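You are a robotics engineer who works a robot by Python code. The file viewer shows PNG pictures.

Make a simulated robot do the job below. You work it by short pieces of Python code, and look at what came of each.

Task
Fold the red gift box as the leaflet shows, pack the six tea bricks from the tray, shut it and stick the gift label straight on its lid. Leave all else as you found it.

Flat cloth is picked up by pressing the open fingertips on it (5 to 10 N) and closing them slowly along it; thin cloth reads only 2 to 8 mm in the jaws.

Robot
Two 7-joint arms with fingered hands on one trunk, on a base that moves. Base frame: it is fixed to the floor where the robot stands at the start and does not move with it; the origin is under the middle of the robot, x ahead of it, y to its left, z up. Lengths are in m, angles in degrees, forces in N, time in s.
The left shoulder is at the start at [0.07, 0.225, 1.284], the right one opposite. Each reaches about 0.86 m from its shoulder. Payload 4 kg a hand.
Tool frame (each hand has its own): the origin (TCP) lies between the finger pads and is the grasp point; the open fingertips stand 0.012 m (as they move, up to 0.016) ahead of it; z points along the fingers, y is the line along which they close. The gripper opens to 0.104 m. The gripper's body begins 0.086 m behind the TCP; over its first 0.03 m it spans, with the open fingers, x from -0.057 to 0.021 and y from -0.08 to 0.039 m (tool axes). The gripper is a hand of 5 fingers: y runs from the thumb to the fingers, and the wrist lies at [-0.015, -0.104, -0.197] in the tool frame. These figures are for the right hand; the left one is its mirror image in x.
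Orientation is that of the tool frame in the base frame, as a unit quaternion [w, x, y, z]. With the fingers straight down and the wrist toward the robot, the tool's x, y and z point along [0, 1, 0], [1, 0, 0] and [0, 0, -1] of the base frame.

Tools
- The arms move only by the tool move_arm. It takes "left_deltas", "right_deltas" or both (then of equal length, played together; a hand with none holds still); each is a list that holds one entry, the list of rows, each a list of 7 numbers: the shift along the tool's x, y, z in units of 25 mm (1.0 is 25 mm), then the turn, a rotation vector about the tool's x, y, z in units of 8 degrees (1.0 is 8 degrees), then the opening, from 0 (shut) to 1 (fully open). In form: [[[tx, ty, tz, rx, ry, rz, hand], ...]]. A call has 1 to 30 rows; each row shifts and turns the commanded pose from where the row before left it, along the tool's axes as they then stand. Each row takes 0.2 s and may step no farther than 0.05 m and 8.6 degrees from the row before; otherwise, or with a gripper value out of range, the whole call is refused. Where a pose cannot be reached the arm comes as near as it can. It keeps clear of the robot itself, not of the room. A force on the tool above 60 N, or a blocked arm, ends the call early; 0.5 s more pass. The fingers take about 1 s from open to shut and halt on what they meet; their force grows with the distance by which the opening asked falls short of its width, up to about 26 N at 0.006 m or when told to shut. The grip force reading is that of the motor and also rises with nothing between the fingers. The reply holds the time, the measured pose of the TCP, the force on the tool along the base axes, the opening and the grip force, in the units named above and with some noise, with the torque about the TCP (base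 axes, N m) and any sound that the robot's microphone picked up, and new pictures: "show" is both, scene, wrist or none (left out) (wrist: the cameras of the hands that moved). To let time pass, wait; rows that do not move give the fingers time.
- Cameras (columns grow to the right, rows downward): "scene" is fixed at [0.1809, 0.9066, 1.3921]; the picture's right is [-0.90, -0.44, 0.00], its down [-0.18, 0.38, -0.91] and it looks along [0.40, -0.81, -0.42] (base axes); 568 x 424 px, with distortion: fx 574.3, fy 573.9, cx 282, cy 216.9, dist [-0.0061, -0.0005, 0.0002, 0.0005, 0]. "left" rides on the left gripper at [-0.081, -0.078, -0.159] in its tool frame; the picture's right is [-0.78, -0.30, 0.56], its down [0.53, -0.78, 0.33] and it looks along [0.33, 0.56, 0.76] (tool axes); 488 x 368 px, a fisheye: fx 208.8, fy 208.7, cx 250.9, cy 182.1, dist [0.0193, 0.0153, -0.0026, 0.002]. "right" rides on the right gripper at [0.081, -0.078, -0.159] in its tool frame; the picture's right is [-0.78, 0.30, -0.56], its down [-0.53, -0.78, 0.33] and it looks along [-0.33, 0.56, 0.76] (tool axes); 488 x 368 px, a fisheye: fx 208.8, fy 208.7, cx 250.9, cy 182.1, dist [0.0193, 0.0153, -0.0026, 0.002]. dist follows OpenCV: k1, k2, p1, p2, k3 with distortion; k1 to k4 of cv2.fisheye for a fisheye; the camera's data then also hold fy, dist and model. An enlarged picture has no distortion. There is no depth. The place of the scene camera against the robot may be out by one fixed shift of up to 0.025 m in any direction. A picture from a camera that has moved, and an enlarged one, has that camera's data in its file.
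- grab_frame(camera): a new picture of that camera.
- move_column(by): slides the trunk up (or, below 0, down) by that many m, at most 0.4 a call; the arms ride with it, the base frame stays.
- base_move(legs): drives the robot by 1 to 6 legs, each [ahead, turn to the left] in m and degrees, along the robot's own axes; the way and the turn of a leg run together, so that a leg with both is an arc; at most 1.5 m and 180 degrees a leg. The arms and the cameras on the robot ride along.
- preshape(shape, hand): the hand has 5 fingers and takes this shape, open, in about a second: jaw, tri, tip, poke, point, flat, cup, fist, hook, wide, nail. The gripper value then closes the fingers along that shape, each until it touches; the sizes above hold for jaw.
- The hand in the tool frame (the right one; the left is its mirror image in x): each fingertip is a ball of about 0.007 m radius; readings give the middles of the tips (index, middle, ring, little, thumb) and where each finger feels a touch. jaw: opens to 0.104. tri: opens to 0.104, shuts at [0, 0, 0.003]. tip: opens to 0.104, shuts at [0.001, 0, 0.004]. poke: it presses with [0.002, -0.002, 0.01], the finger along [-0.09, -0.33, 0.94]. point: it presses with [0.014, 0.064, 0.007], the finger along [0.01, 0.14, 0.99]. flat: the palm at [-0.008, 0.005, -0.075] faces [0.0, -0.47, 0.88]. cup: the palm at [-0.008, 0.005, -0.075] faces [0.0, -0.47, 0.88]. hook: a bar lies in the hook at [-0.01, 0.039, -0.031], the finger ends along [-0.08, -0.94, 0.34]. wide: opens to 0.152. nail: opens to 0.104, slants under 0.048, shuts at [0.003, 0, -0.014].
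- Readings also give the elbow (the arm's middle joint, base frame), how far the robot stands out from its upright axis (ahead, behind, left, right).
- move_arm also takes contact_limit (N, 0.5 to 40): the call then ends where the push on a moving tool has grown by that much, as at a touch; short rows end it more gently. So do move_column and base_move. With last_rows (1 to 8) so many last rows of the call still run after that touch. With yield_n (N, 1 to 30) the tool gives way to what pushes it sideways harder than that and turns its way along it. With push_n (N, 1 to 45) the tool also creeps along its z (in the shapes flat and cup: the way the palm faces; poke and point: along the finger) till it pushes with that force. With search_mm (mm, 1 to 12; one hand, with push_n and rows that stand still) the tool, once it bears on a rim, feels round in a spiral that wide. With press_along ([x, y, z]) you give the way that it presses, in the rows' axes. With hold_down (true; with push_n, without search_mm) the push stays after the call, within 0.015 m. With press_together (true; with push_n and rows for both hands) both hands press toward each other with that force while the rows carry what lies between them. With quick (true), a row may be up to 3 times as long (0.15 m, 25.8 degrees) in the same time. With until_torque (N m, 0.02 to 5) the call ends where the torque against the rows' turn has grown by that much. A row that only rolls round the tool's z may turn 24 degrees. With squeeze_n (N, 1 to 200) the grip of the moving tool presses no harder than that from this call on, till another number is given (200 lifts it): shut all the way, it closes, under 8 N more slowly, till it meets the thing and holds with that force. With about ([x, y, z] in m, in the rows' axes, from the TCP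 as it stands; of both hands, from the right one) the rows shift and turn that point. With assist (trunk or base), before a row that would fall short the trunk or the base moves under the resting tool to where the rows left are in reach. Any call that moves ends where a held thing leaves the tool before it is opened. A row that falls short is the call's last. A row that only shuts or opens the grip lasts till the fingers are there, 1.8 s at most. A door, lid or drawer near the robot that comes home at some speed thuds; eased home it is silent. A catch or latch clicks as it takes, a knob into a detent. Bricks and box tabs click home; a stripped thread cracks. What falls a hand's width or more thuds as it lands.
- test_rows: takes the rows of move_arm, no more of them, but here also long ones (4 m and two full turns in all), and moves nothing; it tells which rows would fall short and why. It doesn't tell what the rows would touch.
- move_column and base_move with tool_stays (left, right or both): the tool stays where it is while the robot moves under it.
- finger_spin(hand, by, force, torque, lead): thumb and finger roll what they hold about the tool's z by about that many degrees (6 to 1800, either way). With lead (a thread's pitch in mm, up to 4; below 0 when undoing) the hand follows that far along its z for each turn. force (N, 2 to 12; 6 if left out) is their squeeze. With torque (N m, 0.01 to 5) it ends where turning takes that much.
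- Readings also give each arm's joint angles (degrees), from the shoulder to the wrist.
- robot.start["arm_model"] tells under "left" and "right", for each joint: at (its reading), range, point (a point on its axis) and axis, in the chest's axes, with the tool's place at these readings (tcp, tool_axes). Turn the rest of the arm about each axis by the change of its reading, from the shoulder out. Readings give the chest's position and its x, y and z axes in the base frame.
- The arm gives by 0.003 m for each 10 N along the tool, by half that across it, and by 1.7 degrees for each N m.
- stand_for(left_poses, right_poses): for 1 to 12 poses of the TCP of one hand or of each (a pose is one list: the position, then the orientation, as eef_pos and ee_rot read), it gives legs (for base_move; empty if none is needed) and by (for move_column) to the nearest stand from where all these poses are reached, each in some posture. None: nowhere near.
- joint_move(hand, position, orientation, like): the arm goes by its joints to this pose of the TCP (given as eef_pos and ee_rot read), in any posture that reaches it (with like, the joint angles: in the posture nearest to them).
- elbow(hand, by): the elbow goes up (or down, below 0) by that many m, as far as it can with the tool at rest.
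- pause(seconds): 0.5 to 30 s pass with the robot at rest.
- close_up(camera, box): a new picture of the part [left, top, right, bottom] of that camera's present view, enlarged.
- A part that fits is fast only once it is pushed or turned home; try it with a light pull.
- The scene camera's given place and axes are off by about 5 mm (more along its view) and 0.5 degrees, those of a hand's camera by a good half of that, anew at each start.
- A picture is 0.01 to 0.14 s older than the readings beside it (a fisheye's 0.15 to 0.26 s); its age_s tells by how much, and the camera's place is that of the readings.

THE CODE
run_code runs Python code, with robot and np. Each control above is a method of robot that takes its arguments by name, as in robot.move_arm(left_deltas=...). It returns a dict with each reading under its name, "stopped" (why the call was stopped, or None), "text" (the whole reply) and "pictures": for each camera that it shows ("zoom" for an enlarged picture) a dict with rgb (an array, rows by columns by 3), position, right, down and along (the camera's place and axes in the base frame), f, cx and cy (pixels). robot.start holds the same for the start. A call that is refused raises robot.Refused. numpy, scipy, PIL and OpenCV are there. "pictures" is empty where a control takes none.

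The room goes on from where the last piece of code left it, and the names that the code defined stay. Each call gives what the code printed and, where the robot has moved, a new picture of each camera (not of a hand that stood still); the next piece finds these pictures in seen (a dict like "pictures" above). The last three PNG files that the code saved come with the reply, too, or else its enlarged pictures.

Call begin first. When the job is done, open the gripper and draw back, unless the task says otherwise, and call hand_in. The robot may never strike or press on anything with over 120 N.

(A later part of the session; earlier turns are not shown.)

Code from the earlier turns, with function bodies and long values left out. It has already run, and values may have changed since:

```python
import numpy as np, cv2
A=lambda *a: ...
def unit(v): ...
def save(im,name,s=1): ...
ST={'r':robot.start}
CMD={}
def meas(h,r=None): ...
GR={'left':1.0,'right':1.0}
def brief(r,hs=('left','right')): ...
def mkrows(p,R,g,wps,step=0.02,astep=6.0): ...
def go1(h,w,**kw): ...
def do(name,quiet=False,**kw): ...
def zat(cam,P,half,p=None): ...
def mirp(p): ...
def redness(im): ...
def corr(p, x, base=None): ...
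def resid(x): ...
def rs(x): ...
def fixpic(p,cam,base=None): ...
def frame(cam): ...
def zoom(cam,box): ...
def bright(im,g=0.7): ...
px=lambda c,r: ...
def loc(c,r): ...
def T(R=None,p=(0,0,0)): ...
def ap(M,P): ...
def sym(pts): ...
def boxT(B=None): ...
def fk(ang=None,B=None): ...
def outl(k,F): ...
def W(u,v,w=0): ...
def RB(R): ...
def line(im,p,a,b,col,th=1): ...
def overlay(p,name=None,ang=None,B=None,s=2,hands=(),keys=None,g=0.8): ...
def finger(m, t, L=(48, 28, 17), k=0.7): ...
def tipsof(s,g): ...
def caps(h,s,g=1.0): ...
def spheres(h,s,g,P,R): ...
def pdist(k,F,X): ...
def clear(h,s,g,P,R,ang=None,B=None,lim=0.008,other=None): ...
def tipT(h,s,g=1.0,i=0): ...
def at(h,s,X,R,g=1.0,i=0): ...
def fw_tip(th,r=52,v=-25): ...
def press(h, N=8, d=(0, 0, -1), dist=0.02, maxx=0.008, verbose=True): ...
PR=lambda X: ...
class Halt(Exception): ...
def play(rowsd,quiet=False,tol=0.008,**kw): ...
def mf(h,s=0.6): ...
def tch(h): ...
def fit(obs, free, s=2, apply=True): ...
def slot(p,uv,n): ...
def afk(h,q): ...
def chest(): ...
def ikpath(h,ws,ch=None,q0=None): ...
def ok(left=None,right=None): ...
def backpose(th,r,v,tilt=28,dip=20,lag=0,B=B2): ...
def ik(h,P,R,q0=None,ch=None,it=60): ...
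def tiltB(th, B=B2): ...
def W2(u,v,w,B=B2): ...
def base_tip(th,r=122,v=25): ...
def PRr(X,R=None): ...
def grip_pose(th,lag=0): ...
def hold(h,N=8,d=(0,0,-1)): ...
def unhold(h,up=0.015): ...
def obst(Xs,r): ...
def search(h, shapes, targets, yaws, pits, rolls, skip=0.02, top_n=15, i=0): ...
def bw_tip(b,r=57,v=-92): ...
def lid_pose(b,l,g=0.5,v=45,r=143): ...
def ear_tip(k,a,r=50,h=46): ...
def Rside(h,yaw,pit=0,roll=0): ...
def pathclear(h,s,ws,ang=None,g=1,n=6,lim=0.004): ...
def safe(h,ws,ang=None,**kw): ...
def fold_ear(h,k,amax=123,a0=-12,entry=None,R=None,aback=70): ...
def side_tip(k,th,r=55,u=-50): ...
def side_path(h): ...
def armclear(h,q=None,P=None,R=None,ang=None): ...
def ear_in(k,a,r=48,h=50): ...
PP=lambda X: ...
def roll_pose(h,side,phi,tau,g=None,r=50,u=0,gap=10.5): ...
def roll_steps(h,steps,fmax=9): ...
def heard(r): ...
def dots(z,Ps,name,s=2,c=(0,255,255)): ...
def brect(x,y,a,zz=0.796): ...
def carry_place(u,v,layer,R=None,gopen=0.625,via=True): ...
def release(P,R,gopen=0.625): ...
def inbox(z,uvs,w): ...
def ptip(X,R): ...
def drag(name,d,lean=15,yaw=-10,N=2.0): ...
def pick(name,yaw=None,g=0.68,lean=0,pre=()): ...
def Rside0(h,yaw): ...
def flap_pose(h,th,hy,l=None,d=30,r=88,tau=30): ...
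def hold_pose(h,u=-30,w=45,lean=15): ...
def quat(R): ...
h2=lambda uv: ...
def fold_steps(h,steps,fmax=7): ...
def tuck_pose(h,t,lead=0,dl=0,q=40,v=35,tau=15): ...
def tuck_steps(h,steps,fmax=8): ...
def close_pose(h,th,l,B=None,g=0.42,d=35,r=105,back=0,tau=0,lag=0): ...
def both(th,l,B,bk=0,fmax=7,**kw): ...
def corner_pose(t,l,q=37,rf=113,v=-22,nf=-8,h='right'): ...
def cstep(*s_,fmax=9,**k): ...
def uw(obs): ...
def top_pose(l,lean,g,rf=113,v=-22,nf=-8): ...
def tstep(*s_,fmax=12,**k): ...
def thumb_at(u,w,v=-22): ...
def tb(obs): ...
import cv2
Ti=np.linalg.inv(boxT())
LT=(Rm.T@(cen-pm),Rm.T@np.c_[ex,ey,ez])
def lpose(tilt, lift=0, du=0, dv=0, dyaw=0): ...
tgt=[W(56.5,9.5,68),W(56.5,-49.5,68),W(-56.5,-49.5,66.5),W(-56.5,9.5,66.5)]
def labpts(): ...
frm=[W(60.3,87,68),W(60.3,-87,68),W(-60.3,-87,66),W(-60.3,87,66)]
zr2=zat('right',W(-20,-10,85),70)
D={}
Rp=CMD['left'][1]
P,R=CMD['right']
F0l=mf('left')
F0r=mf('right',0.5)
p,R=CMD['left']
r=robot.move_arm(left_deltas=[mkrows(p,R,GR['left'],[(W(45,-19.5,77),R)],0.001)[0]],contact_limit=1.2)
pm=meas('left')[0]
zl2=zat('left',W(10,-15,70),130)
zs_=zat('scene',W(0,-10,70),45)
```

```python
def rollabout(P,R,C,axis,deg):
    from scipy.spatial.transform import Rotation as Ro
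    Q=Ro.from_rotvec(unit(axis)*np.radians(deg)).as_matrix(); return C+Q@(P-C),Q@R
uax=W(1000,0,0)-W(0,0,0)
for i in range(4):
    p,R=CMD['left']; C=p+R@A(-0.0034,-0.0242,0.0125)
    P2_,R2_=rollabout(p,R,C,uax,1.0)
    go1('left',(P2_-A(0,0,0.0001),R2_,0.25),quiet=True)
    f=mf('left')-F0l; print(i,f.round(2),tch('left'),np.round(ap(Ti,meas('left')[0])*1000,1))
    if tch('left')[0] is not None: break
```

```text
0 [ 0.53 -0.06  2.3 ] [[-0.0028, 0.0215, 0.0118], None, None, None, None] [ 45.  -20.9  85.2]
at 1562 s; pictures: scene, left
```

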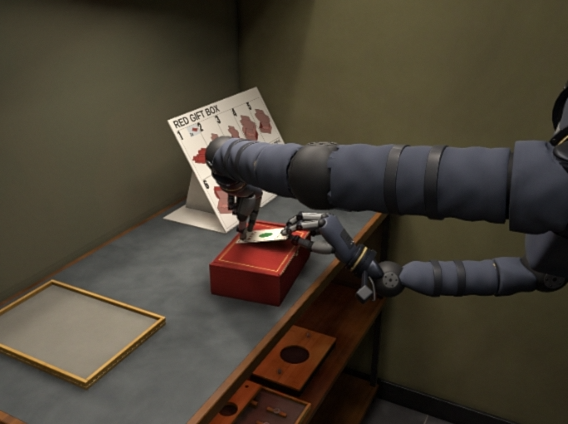

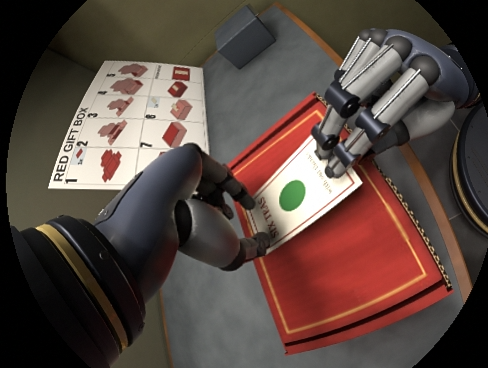

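```python
p,R=CMD['left']; C=p+R@A(-0.003,-0.001,0.012)
P2_,R2_=rollabout(p,R,C,uax,-0.55)
go1('left',(P2_,R2_,0.25),quiet=True)
f=mf('left')-F0l; print(f.round(2),tch('left'))
r=hold('left',N=3)
f=mf('left')-F0l; print(f.round(2),tch('left'),np.round(ap(Ti,meas('left')[0])*1000,1), mf('right')-F0r)
zl2=zat('left',W(10,-15,70),130); dots(zl2,[tgt,frm],'l.png')
zs_=zat('scene',W(0,-10,70),45); save(zs_['rgb'],'s.png',2)
for g in (0.0,0.05,0.1,0.15,0.2): print(g,[np.round(at('right','tri',A(0,0,0),np.eye(3),g,i)*-1000,1) for i in (0,4)])
```

```text
[0.33 0.15 2.99] [[-0.0023, 0.022, 0.0133], None, None, None, None]
t=1564.2 stop=None
 L p=[ 0.7387 -0.0405  0.8673] z=[ 0.09  0.02 -1.  ] y=[ 0.13 -0.99 -0.01] F=[0.2, 0.1, 3.3] op=0.0251 gf=0.1
   | left_mean force: [-0.06, 0.45, 3.3]
   | left_still pressing with: 3
   | left_touch: [[-0.0037, 0.022, 0.0122], -, -, -, -]
   | right_mean force: [0.04, 0.03, -0.26]
   | right_touch: [[0.009, 0.001, 0.0033], [-0.0084, 0.001, 0.0033], -, -, [-0.0007, 0.0003, 0.0031]]
   | left joints allow a turn about the tool's z of: [10.0, -30.0]
[0.32 0.03 2.68] [[-0.0033, 0.0214, 0.0121], None, None, None, None] [ 44.4 -21.   85.3] [ 0.42 -0.08 -0.42]
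0.0 [array([8., 5., 4.]), array([-0., -7.,  3.])]
0.05 [array([8. , 7.7, 4. ]), array([-0. , -9.6,  2.9])]
0.1 [array([ 8. , 10.4,  3.9]), array([ -0. , -12.3,   2.9])]
0.15 [array([ 8. , 13.1,  3.8]), array([ -0. , -15. ,   2.8])]
0.2 [array([ 8. , 15.8,  3.8]), array([ -0. , -17.6,   2.8])]
at 1565 s; pictures: scene, l.png, s.png
```

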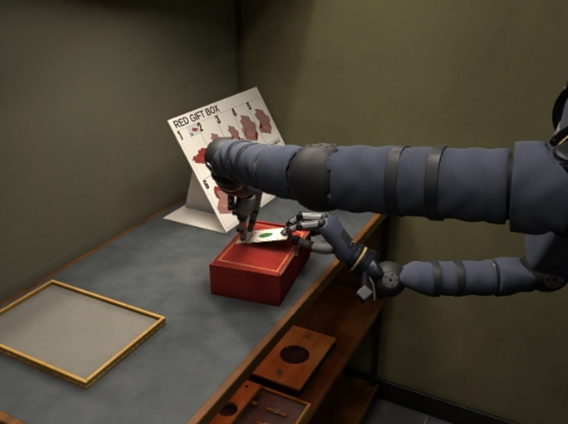

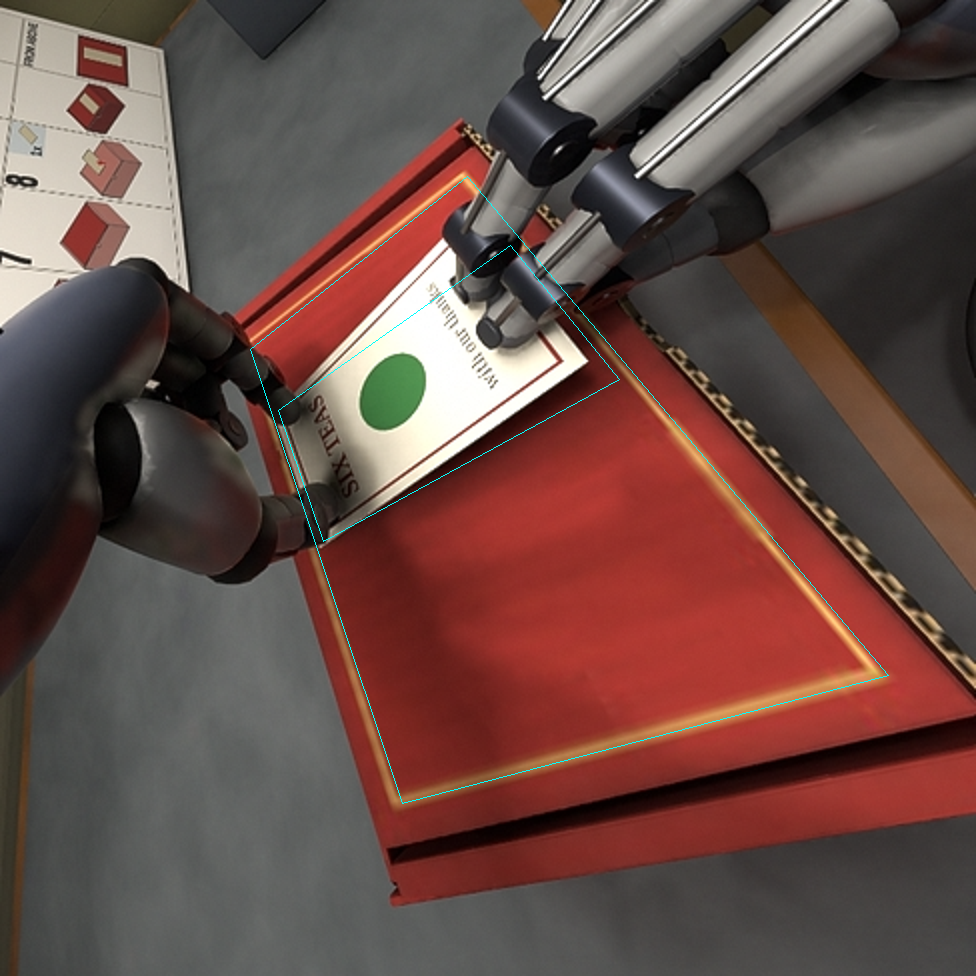

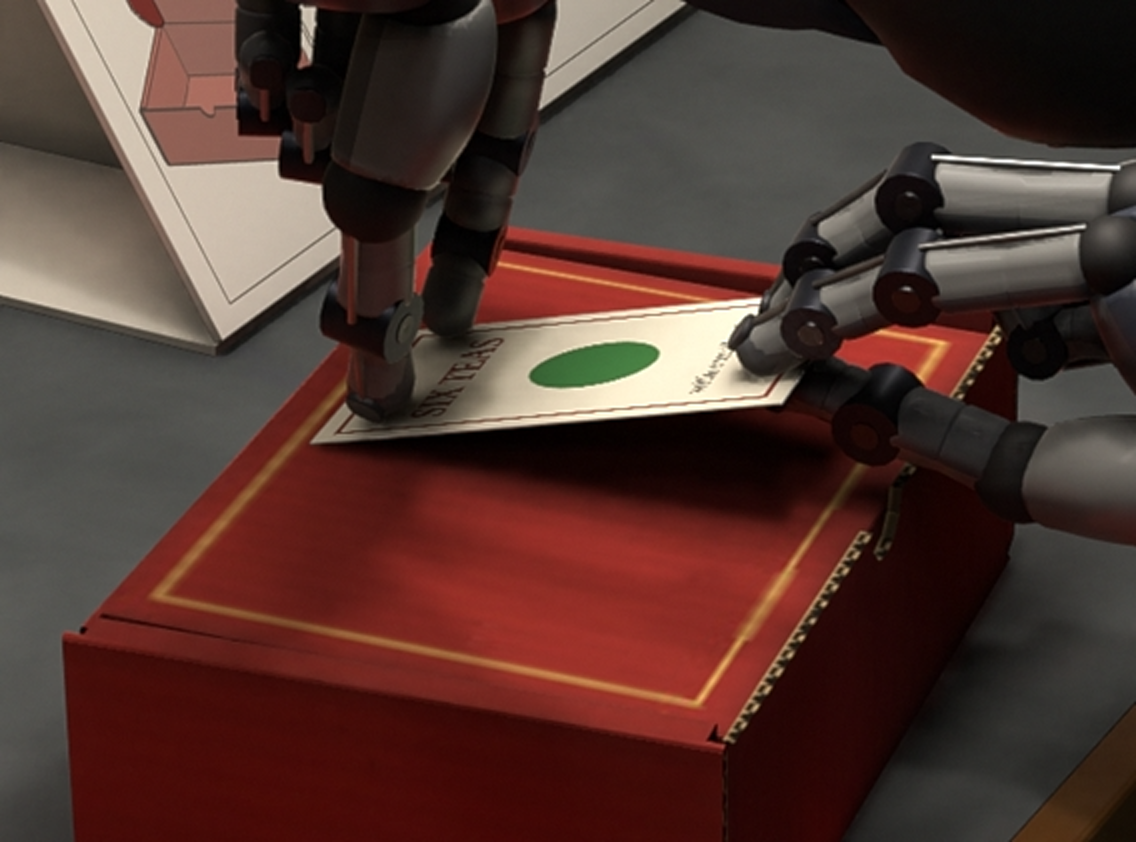

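```python
for i in range(3):
    p,R=CMD['left']; C=p+R@A(-0.003,-0.001,0.012)
    P2_,R2_=rollabout(p,R,C,uax,-0.25)
    go1('left',(P2_,R2_,0.25),quiet=True)
    f=mf('left')-F0l; t=tch('left'); print(f.round(2),t,ST['r']['left_torque'] if 'left_torque' in ST['r'] else '')
    if t[4] is not None: break
r=hold('left',N=3)
f=mf('left')-F0l; print(f.round(2),tch('left'),np.round(ap(Ti,meas('left')[0])*1000,1), mf('right')-F0r)
```

```text
[ 0.36 -0.01  2.91] [None, None, None, None, [-0.0033, -0.0244, 0.012]] [0.07, -0.01, 0.02]
t=1568.2 stop=None
 L p=[ 0.7388 -0.0402  0.8673] z=[ 0.09  0.02 -1.  ] y=[ 0.13 -0.99 -0.01] F=[-0.8, 0.2, 3.0] op=0.0280 gf=0.1
   | left_mean force: [0.27, 0.08, 2.94]
   | left_still pressing with: 3
   | left_touch: [[-0.0031, 0.0218, 0.0112], -, -, -, -]
   | right_mean force: [-0.16, -0.03, -0.34]
   | right_touch: [[0.0084, 0.0014, 0.0043], [-0.0088, 0.0014, 0.0033], -, -, [-0.0001, 0.0008, 0.0032]]
   | left joints allow a turn about the tool's z of: [10.0, -30.0]
[0.56 0.28 2.62] [[-0.0027, 0.0219, 0.0122], None, None, None, None] [ 44.6 -20.7  85.3] [-0.03  0.02 -0.29]
at 1569 s; pictures: scene
```

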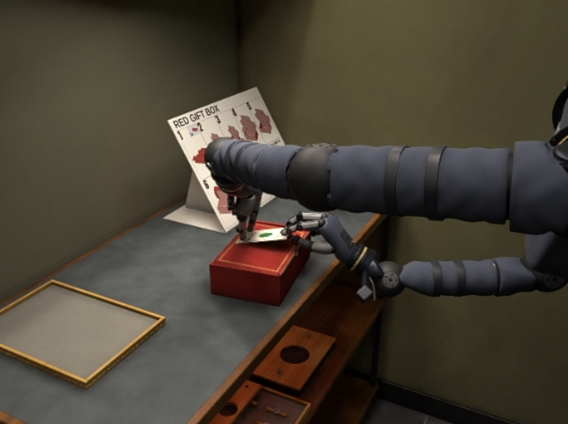

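```python
p,R=CMD['left']
go1('left',(W(44.6,-20,89),R,0.25),step=0.002,quiet=True)
p,R=CMD['left']; C=p+R@A(-0.003,0.022,0.012)
P2_,R2_=rollabout(p,R,C,uax,3.0)
Cn=W(44.5,-19.3,76.5); P2_=P2_+(Cn-C)
go1('left',(P2_,R2_,0.25),step=0.006,quiet=True)
F0l=mf('left')
p,R=CMD['left']
r=robot.move_arm(left_deltas=[mkrows(p,R,GR['left'],[(p-A(0,0,0.008),R)],0.0007)[0]],contact_limit=1.2); ST['r']=r
print(r['stopped']); pm=meas('left')[0]; CMD['left']=(A(p[0],p[1],pm[2]),R)
r=hold('left',N=3)
pm,Rm=meas('left'); print(tch('left'),np.round(ap(Ti,pm+Rm@A(*tch('left')[0]))*1000,1))
zl2=zat('left',W(10,-15,70),120); dots(zl2,[tgt,frm],'l.png')
zs_=zat('scene',W(0,-10,70),45); save(zs_['rgb'],'s.png',2)
```

```text
stopped in row 7 (left hand): the force on the tool changed by as much as was asked; the commanded pose now lies on the row's line, as far along as the tool got
t=1575.5 stop=None
 L p=[ 0.7384 -0.019   0.8683] z=[ 0.08  0.06 -0.99] y=[ 0.13 -0.99 -0.05] F=[-0.4, -0.9, 2.2] op=0.0294 gf=0.1
   | left_mean force: [0.11, -0.45, 2.2]
   | left_still pressing with: 3
   | left_touch: [[-0.003, 0.0208, 0.0123], -, -, -, -]
   | right_mean force: [0.26, 0.11, -0.27]
   | right_touch: [[0.0079, 0.0007, 0.0024], [-0.0099, 0.001, 0.0028], -, -, [0.0002, 0.0011, 0.0031]]
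   | left joints allow a turn about the tool's z of: [10.0, -30.0]
[[-0.003, 0.0208, 0.0123], None, None, None, None] [ 45.1 -19.8  72.7]
at 1576 s; pictures: scene, left, l.png, s.png
```

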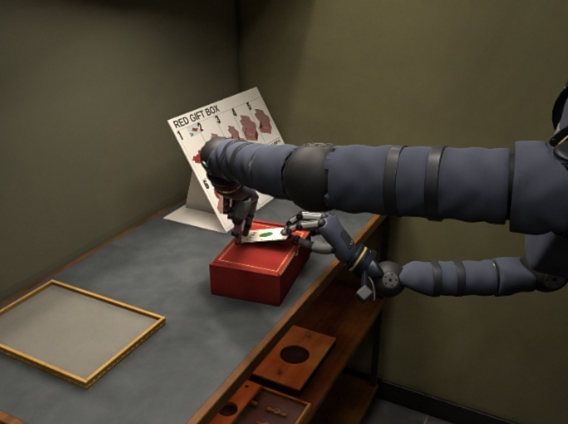

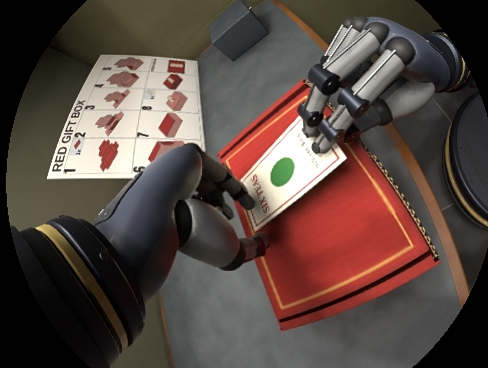

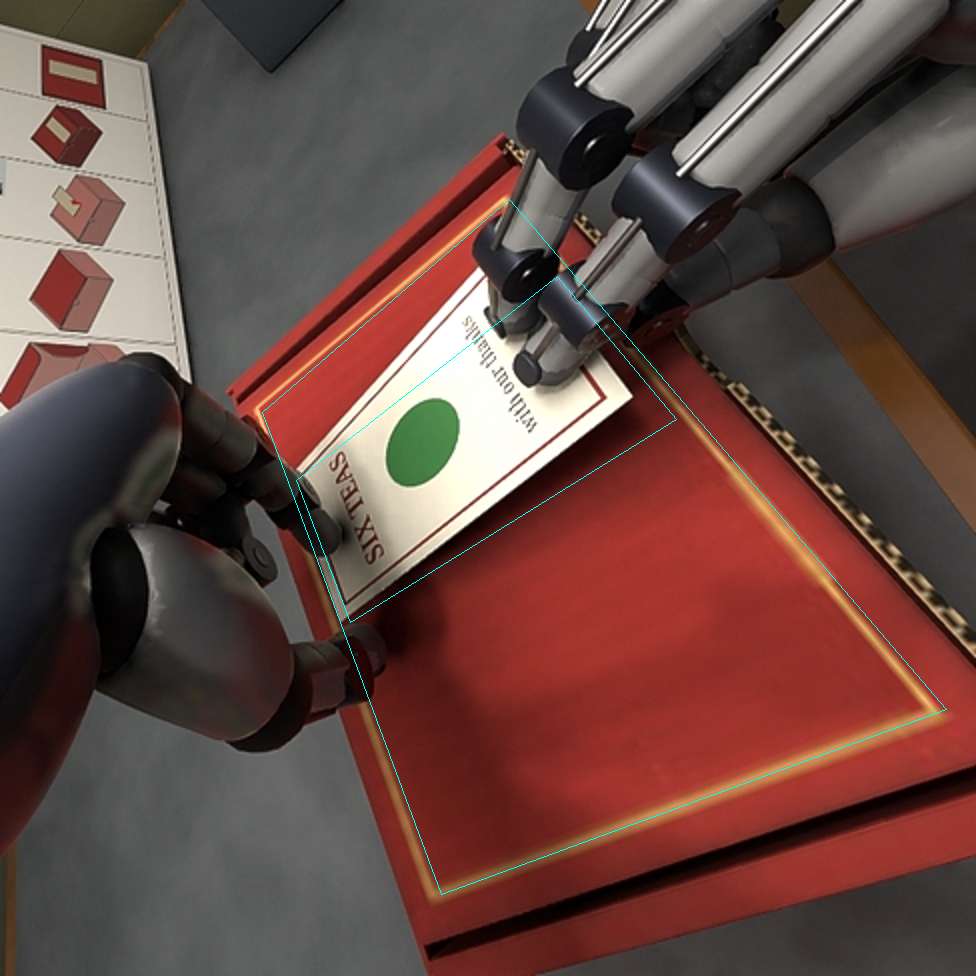

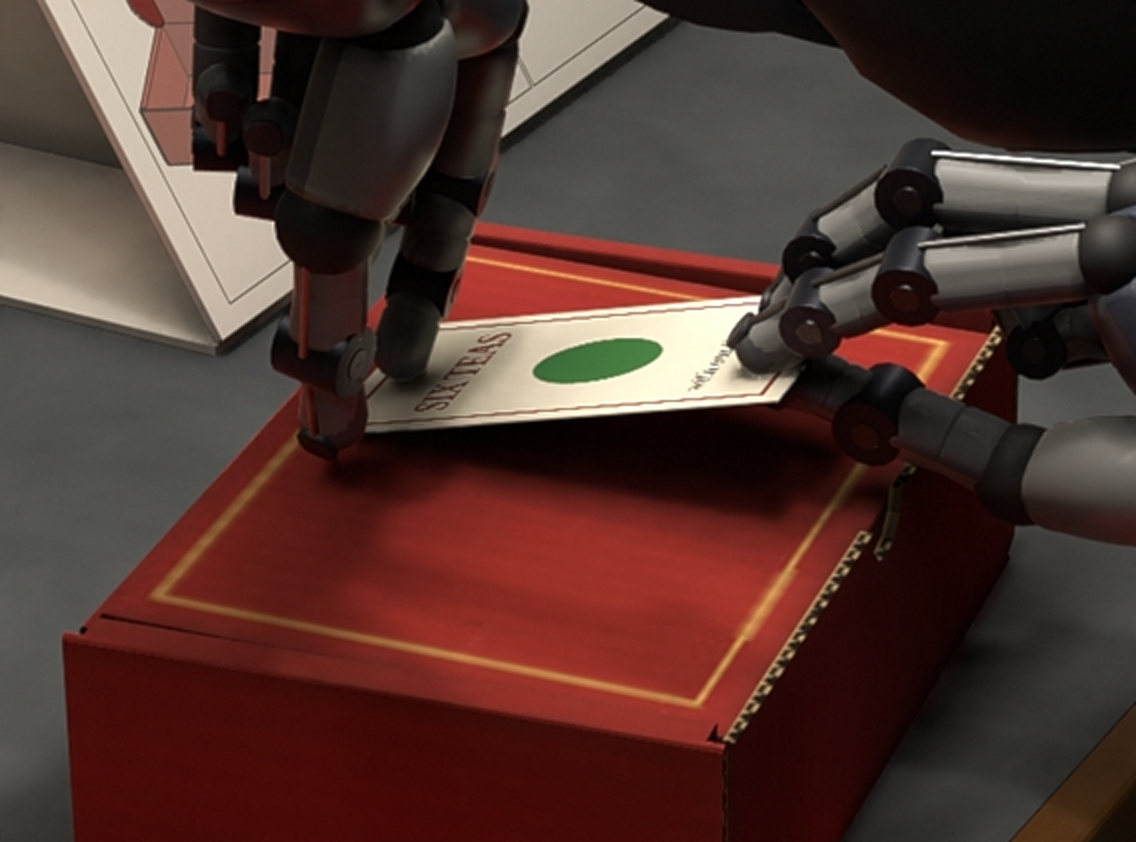

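```python
print('frame',inbox(zl2,[(436,896),(258,410)],68),inbox(zl2,[(937,713),(506,199)],66))
print('FL',inbox(zl2,[(342,621)],68.8),'NL',inbox(zl2,[(633,393)],96),tb([(zl2,(633,393)),(zs_,(777,401))])[1])
print('dot',tb([(zl2,(423,442)),(zs_,(598,360))])[1])
print('tcp',np.round(ap(Ti,meas('right')[0])*1000,1))
za=zat('left',W(30,-15,72),50); dots(za,[tgt,frm],'a.png')
zr2=zat('right',W(-40,-15,92),60); dots(zr2,[labpts()],'r.png')
```

```text
frame [array([[62. , 86.9, 68. ]]), array([[ 61.7, -89.7,  68. ]])] [array([[-58.7,  87. ,  66. ]]), array([[-59.6, -88.2,  66. ]])]
FL [array([[58.9,  7.8, 68.8]])] NL [array([[-51.6,   9.7,  96. ]])] [-52.4   8.7  94.6]
dot [ -0.1 -21.5  81.9]
tcp [-46.3 -18.9  93.6]
at 1576 s; pictures: a.png, r.png
```

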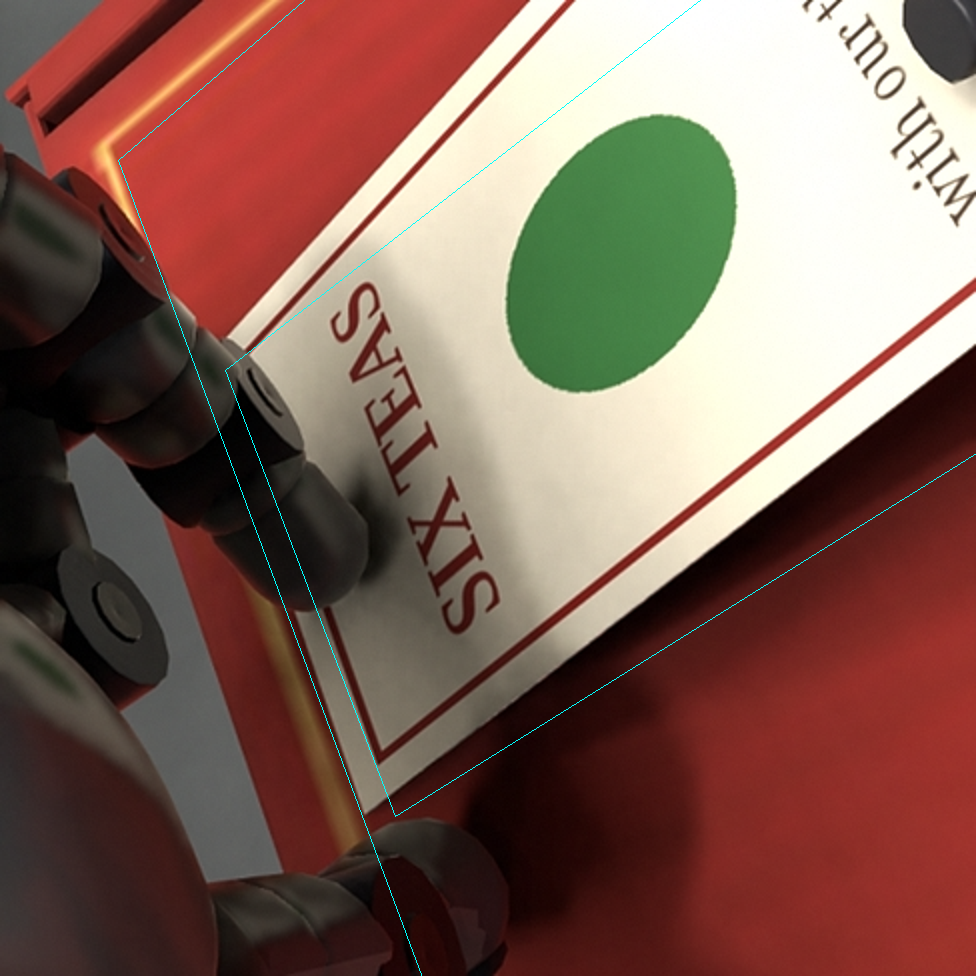

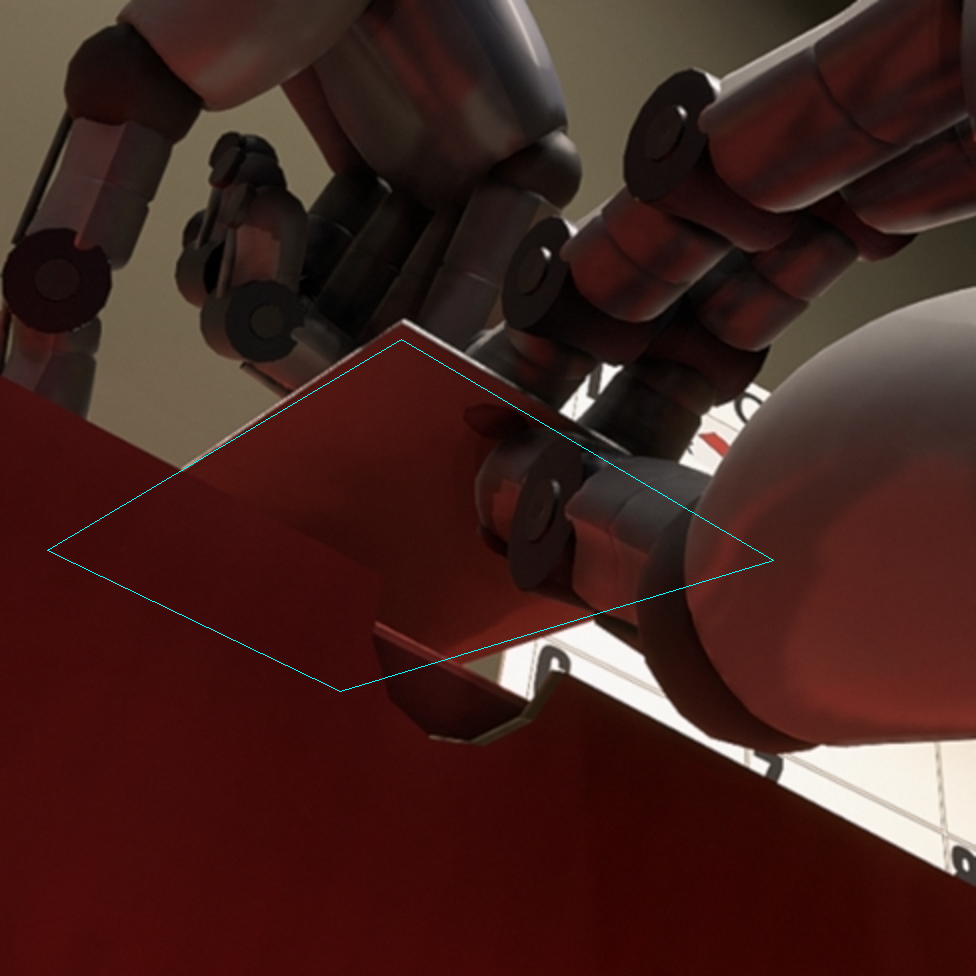

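```python
p,R=CMD['right']
p,R=rollabout(p,R,W(56,-20,68.5),A(0,0,1),0.8)
ax=R@LT[1][:,0]
p,R=rollabout(p,R,p,ax,-1.5)
r=go1('right',(p,R,0.0,3),quiet=True)
do('pause',quiet=True,seconds=0.8); brief(ST['r'],('right','left'))
zl2=zat('left',W(10,-15,70),120); dots(zl2,[tgt,frm],'l.png')
zs_=zat('scene',W(0,-10,70),45); save(zs_['rgb'],'s.png',2)
za=zat('left',W(30,-15,72),50); dots(za,[tgt,frm],'a.png')
```

```text
t=1577.4 stop=None
 R p=[ 0.6466 -0.052   0.8756] z=[ 0.98  0.13 -0.15] y=[0.15 0.02 0.99] F=[0.1, -0.5, 0.5] op=0.0002 gf=9.5
 L p=[ 0.7374 -0.0166  0.869 ] z=[ 0.08  0.06 -0.99] y=[ 0.13 -0.99 -0.05] F=[0.6, 0.2, 2.4] op=0.0252 gf=0.1
   | left_mean force: [0.24, 0.81, 3.63]
   | left_still pressing with: 3
   | left_touch: [[-0.0032, 0.0217, 0.0126], -, -, -, -]
   | right_mean force: [0.29, -0.29, -0.64]
   | right_touch: [[0.0098, 0.0011, 0.0033], [-0.0093, 0.0001, 0.0015], -, -, [-0.0001, 0.0016, 0.003]]
at 1577 s; pictures: scene, right, left, l.png, s.png, a.png
```

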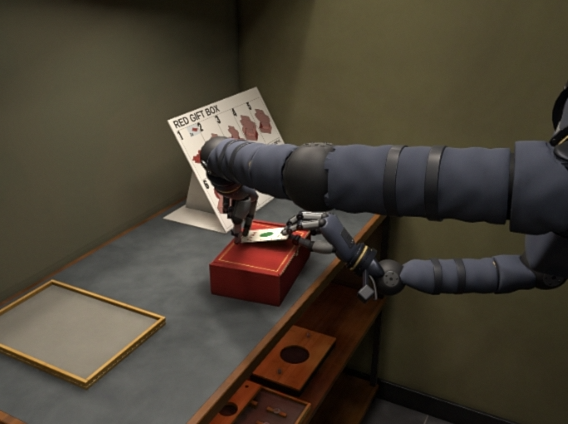

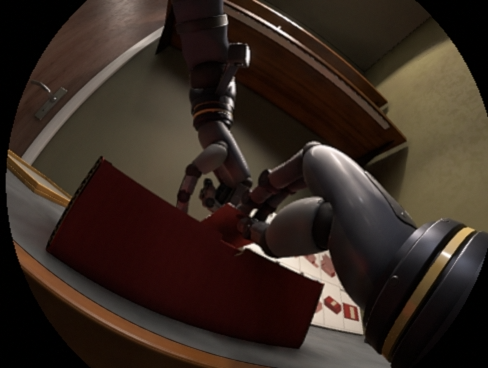

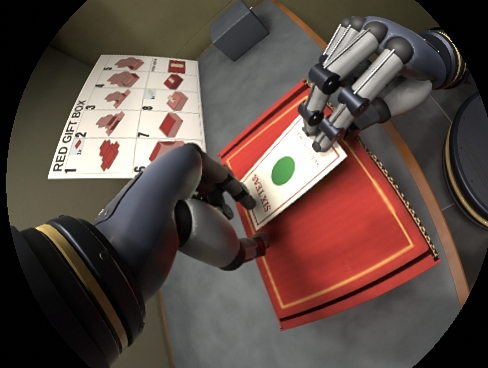

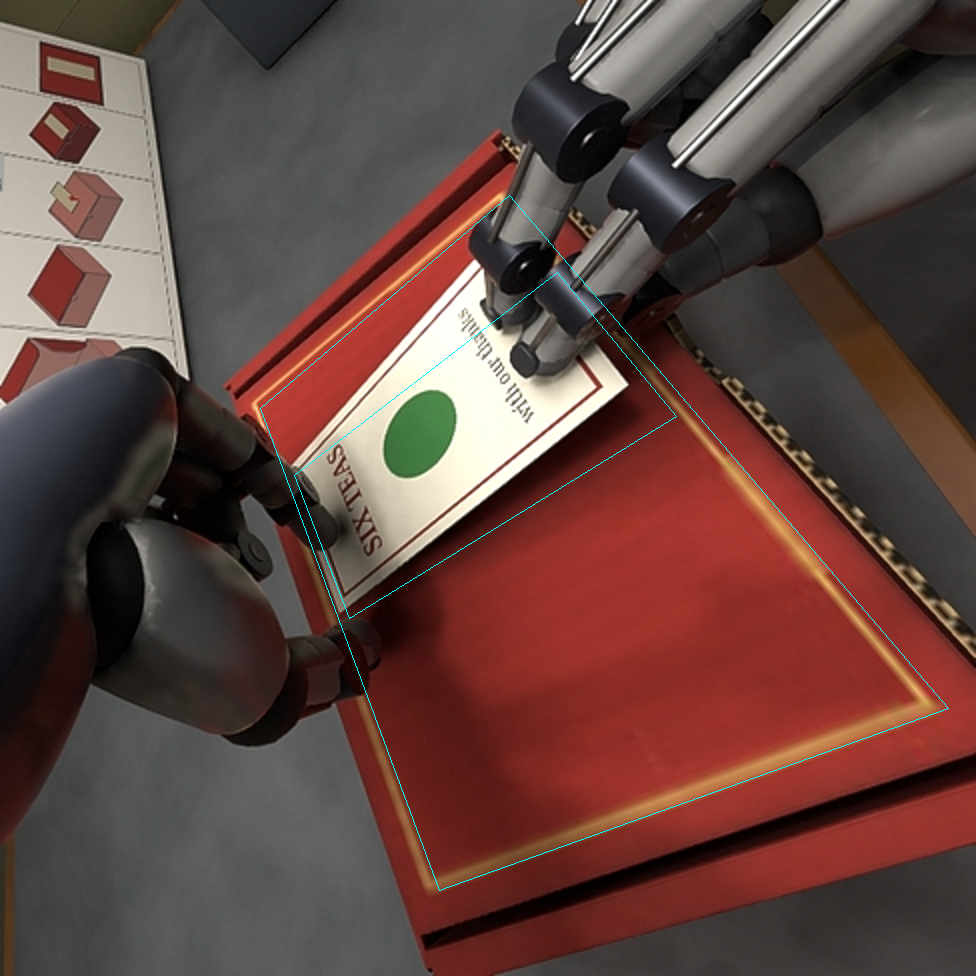

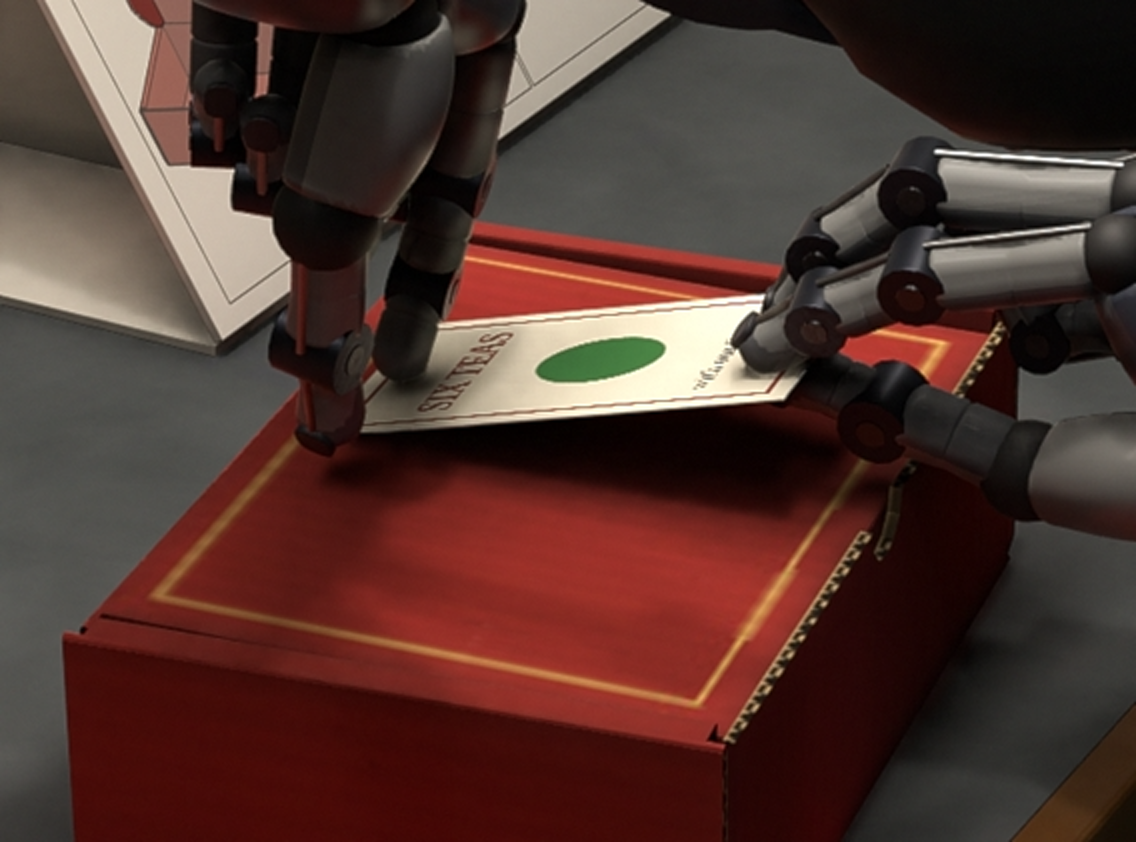

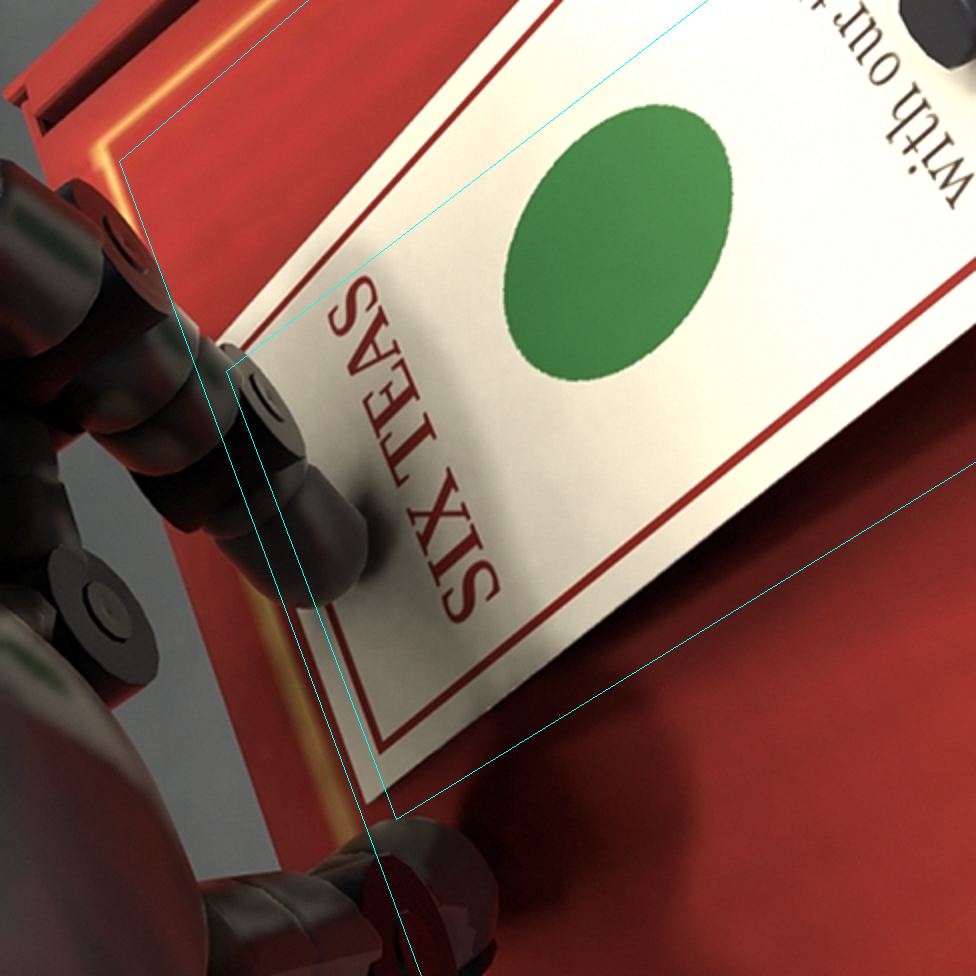

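```python
print('frame',inbox(zl2,[(431,888),(256,406)],68),inbox(zl2,[(932,708),(503,195)],66))
print('FL',inbox(zl2,[(340,612)],68.8),'NL',inbox(zl2,[(628,383)],96),tb([(zl2,(628,383)),(zs_,(784,400))])[1])
print('dot',tb([(zl2,(420,434)),(zs_,(600,359))])[1])
print('far edge',inbox(za,[(367,803),(297,612)],68.8),'gold',inbox(za,[(346,842),(260,605),(101,150)],68))
print('tcp',np.round(ap(Ti,meas('right')[0])*1000,1))
```

```text
frame [array([[62.6, 85.8, 68. ]]), array([[ 62.1, -89.7,  68. ]])] [array([[-58.2,  86.1,  66. ]]), array([[-59. , -89.2,  66. ]])]
FL [array([[58.4,  6.3, 68.8]])] NL [array([[-51.5,   7.5,  96. ]])] [-52.6   5.7  93.3]
dot [  0.3 -23.7  81.1]
far edge [array([[58.7,  6.6, 68.8]]), array([[ 58.5, -16.8,  68.8]])] gold [array([[63.4,  8.7, 68. ]]), array([[ 63.4, -20.7,  68. ]]), array([[ 62.4, -90.7,  68. ]])]
tcp [-48.4 -20.1  93.6]
at 1577 s; pictures: none, as the robot has not moved
```

```python
F0r=A(0,0,0)
for g,up in ((0.05,0.003),(0.10,0.0027),(0.15,0.0027)):
    p,R=CMD['right']
    r=go1('right',(p+R[:,1]*up,R,g,2),quiet=True)
    r=do('pause',quiet=True,seconds=0.6); print(g,r['right_opening'] if 'right_opening' in r else '',r['right_mean force'],r['right_touch'],r['left_mean force'],r.get('left_still pressing with'),r['right_fingertips'][4])
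zl2=zat('left',W(10,-15,70),120); dots(zl2,[tgt,frm],'l.png')
zs_=zat('scene',W(0,-10,70),45); save(zs_['rgb'],'s.png',2)
```

```text
0.05 0.0024 [-0.19, -0.33, -0.64] [None, None, None, None, [0.0, 0.0001, 0.003]] [0.7, 0.34, 2.37] 3 [-0.0003, -0.0085, 0.003]
0.1 0.0076 [0.08, -0.12, -0.21] [None, None, None, None, [0.0003, -0.0031, 0.0046]] [0.51, -0.03, 2.49] 3 [0.0, -0.0098, 0.0034]
0.15 0.0157 [-0.02, -0.11, -0.52] [None, None, None, None, [0.0005, -0.0092, 0.004]] [0.57, 0.19, 3.21] 3 [0.0001, -0.0166, 0.0027]
at 1582 s; pictures: scene, right, l.png, s.png
```

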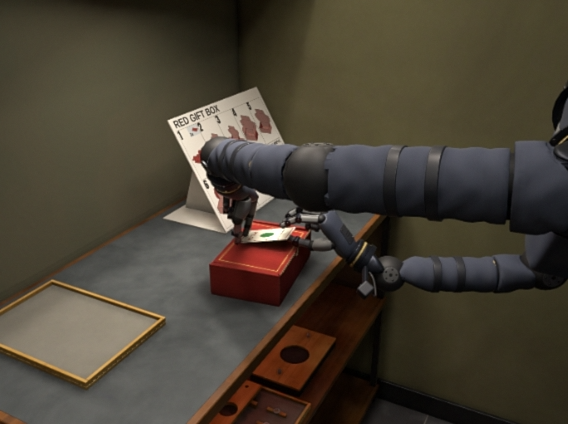

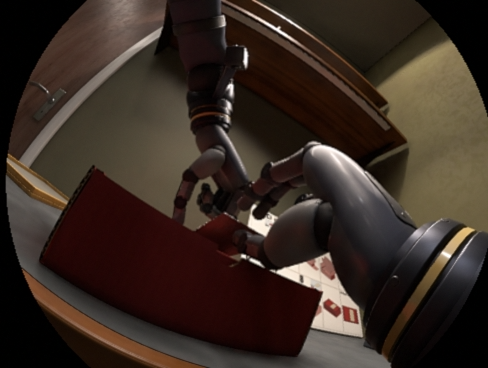

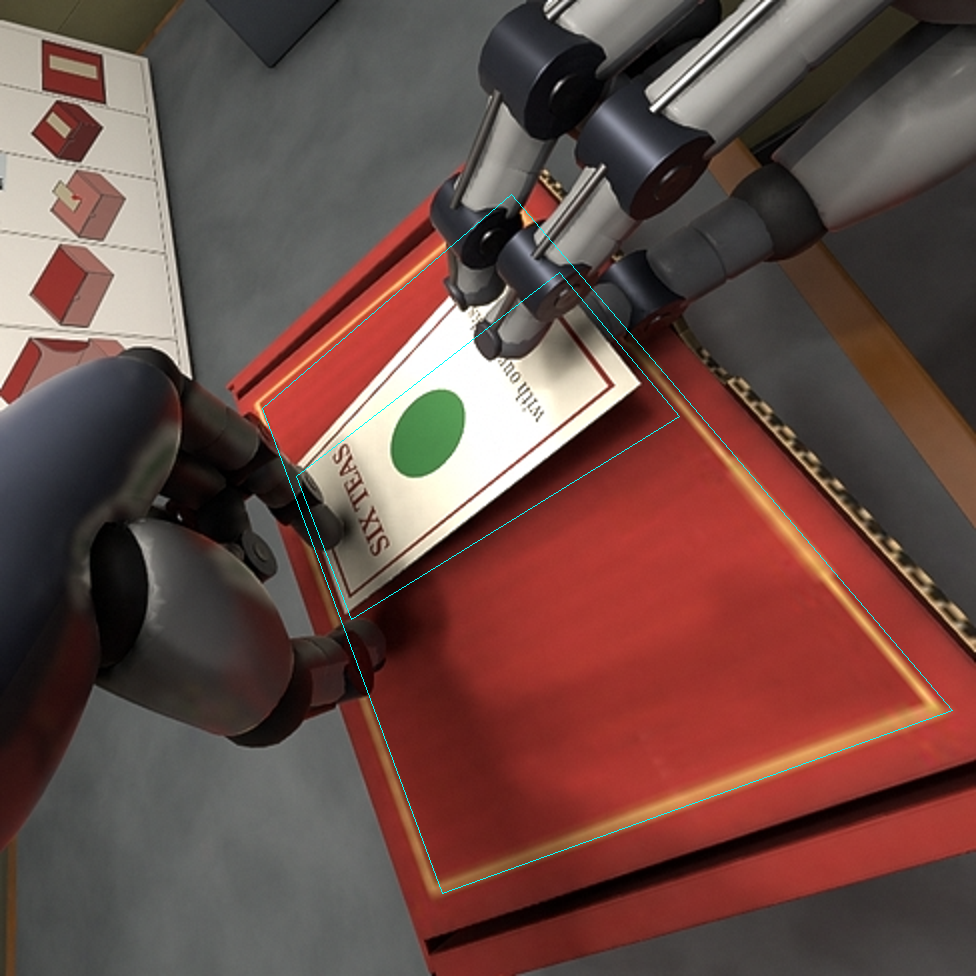

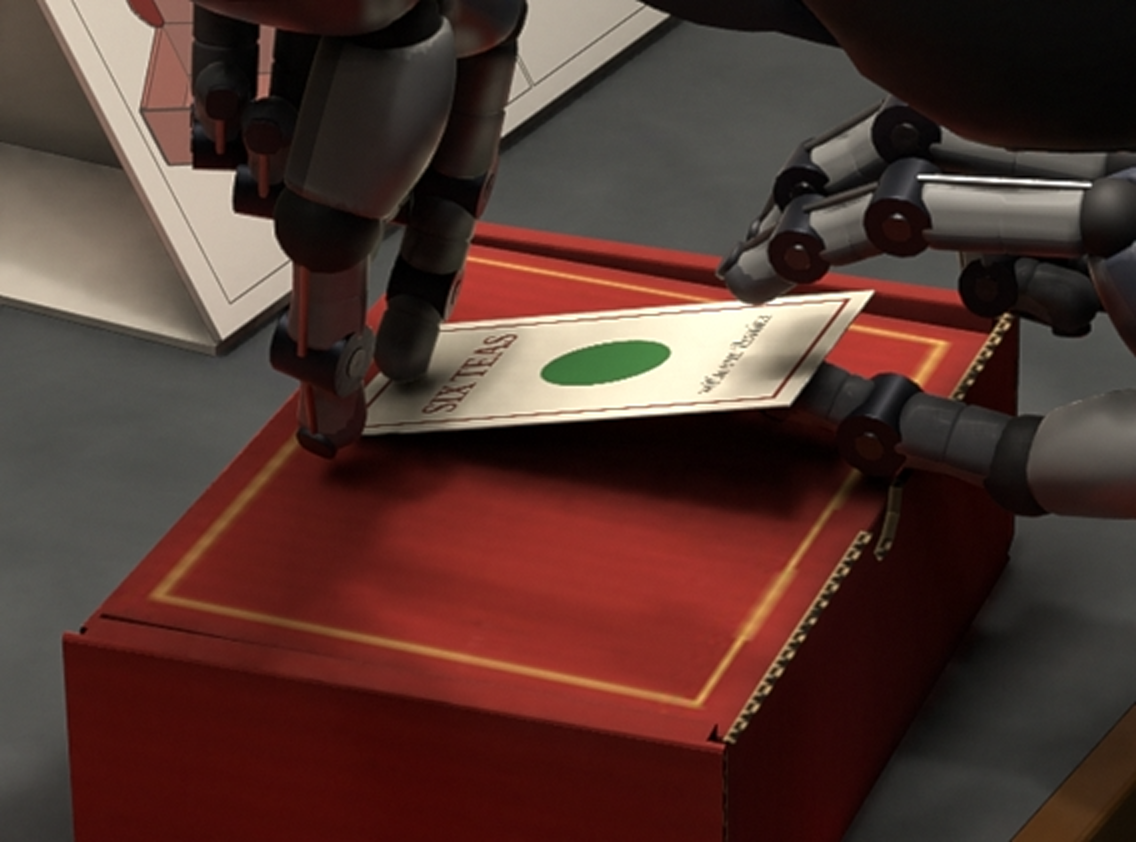

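```python
def green(z):
    a=z['rgb'].astype(float); m=(a[...,1]>a[...,0]*1.25)&(a[...,1]>a[...,2]*1.25)&(a[...,1]>50)
    n,lab,st,cc=cv2.connectedComponentsWithStats(m.astype(np.uint8)); k=1+np.argmax(st[1:,4]); return (cc[k]+0.25)*2
def dotpos():
    global zl2,zs_
    zl2=zat('left',W(10,-15,70),120); zs_=zat('scene',W(0,-10,70),45)
    a,b=green(zl2),green(zs_); print('dot px',a.round(1),b.round(1),tb([(zl2,a),(zs_,b)])[1])
dotpos()
uh_=unit(uax)
p,R=CMD['right']
r=go1('right',(p-uh_*0.004-A(0,0,0.001),R,0.15),step=0.001,quiet=True)
r=do('pause',quiet=True,seconds=0.6); print(r['right_mean force'],r['right_touch'],r['left_mean force'],r.get('left_still pressing with'))
dotpos(); dots(zl2,[tgt,frm],'l.png'); save(zs_['rgb'],'s.png',2)
```

```text
dot px [427.6 432.7] [605.4 362.6] [ -1.3 -23.4  80.5]
[-0.58, -0.02, 0.02] [None, None, None, None, [0.0003, -0.0091, 0.0034]] [-0.07, 0.14, 2.93] 3
dot px [433.1 433.5] [606.2 366.5] [ -1.8 -23.4  79.5]
at 1584 s; pictures: scene, right, l.png, s.png
```

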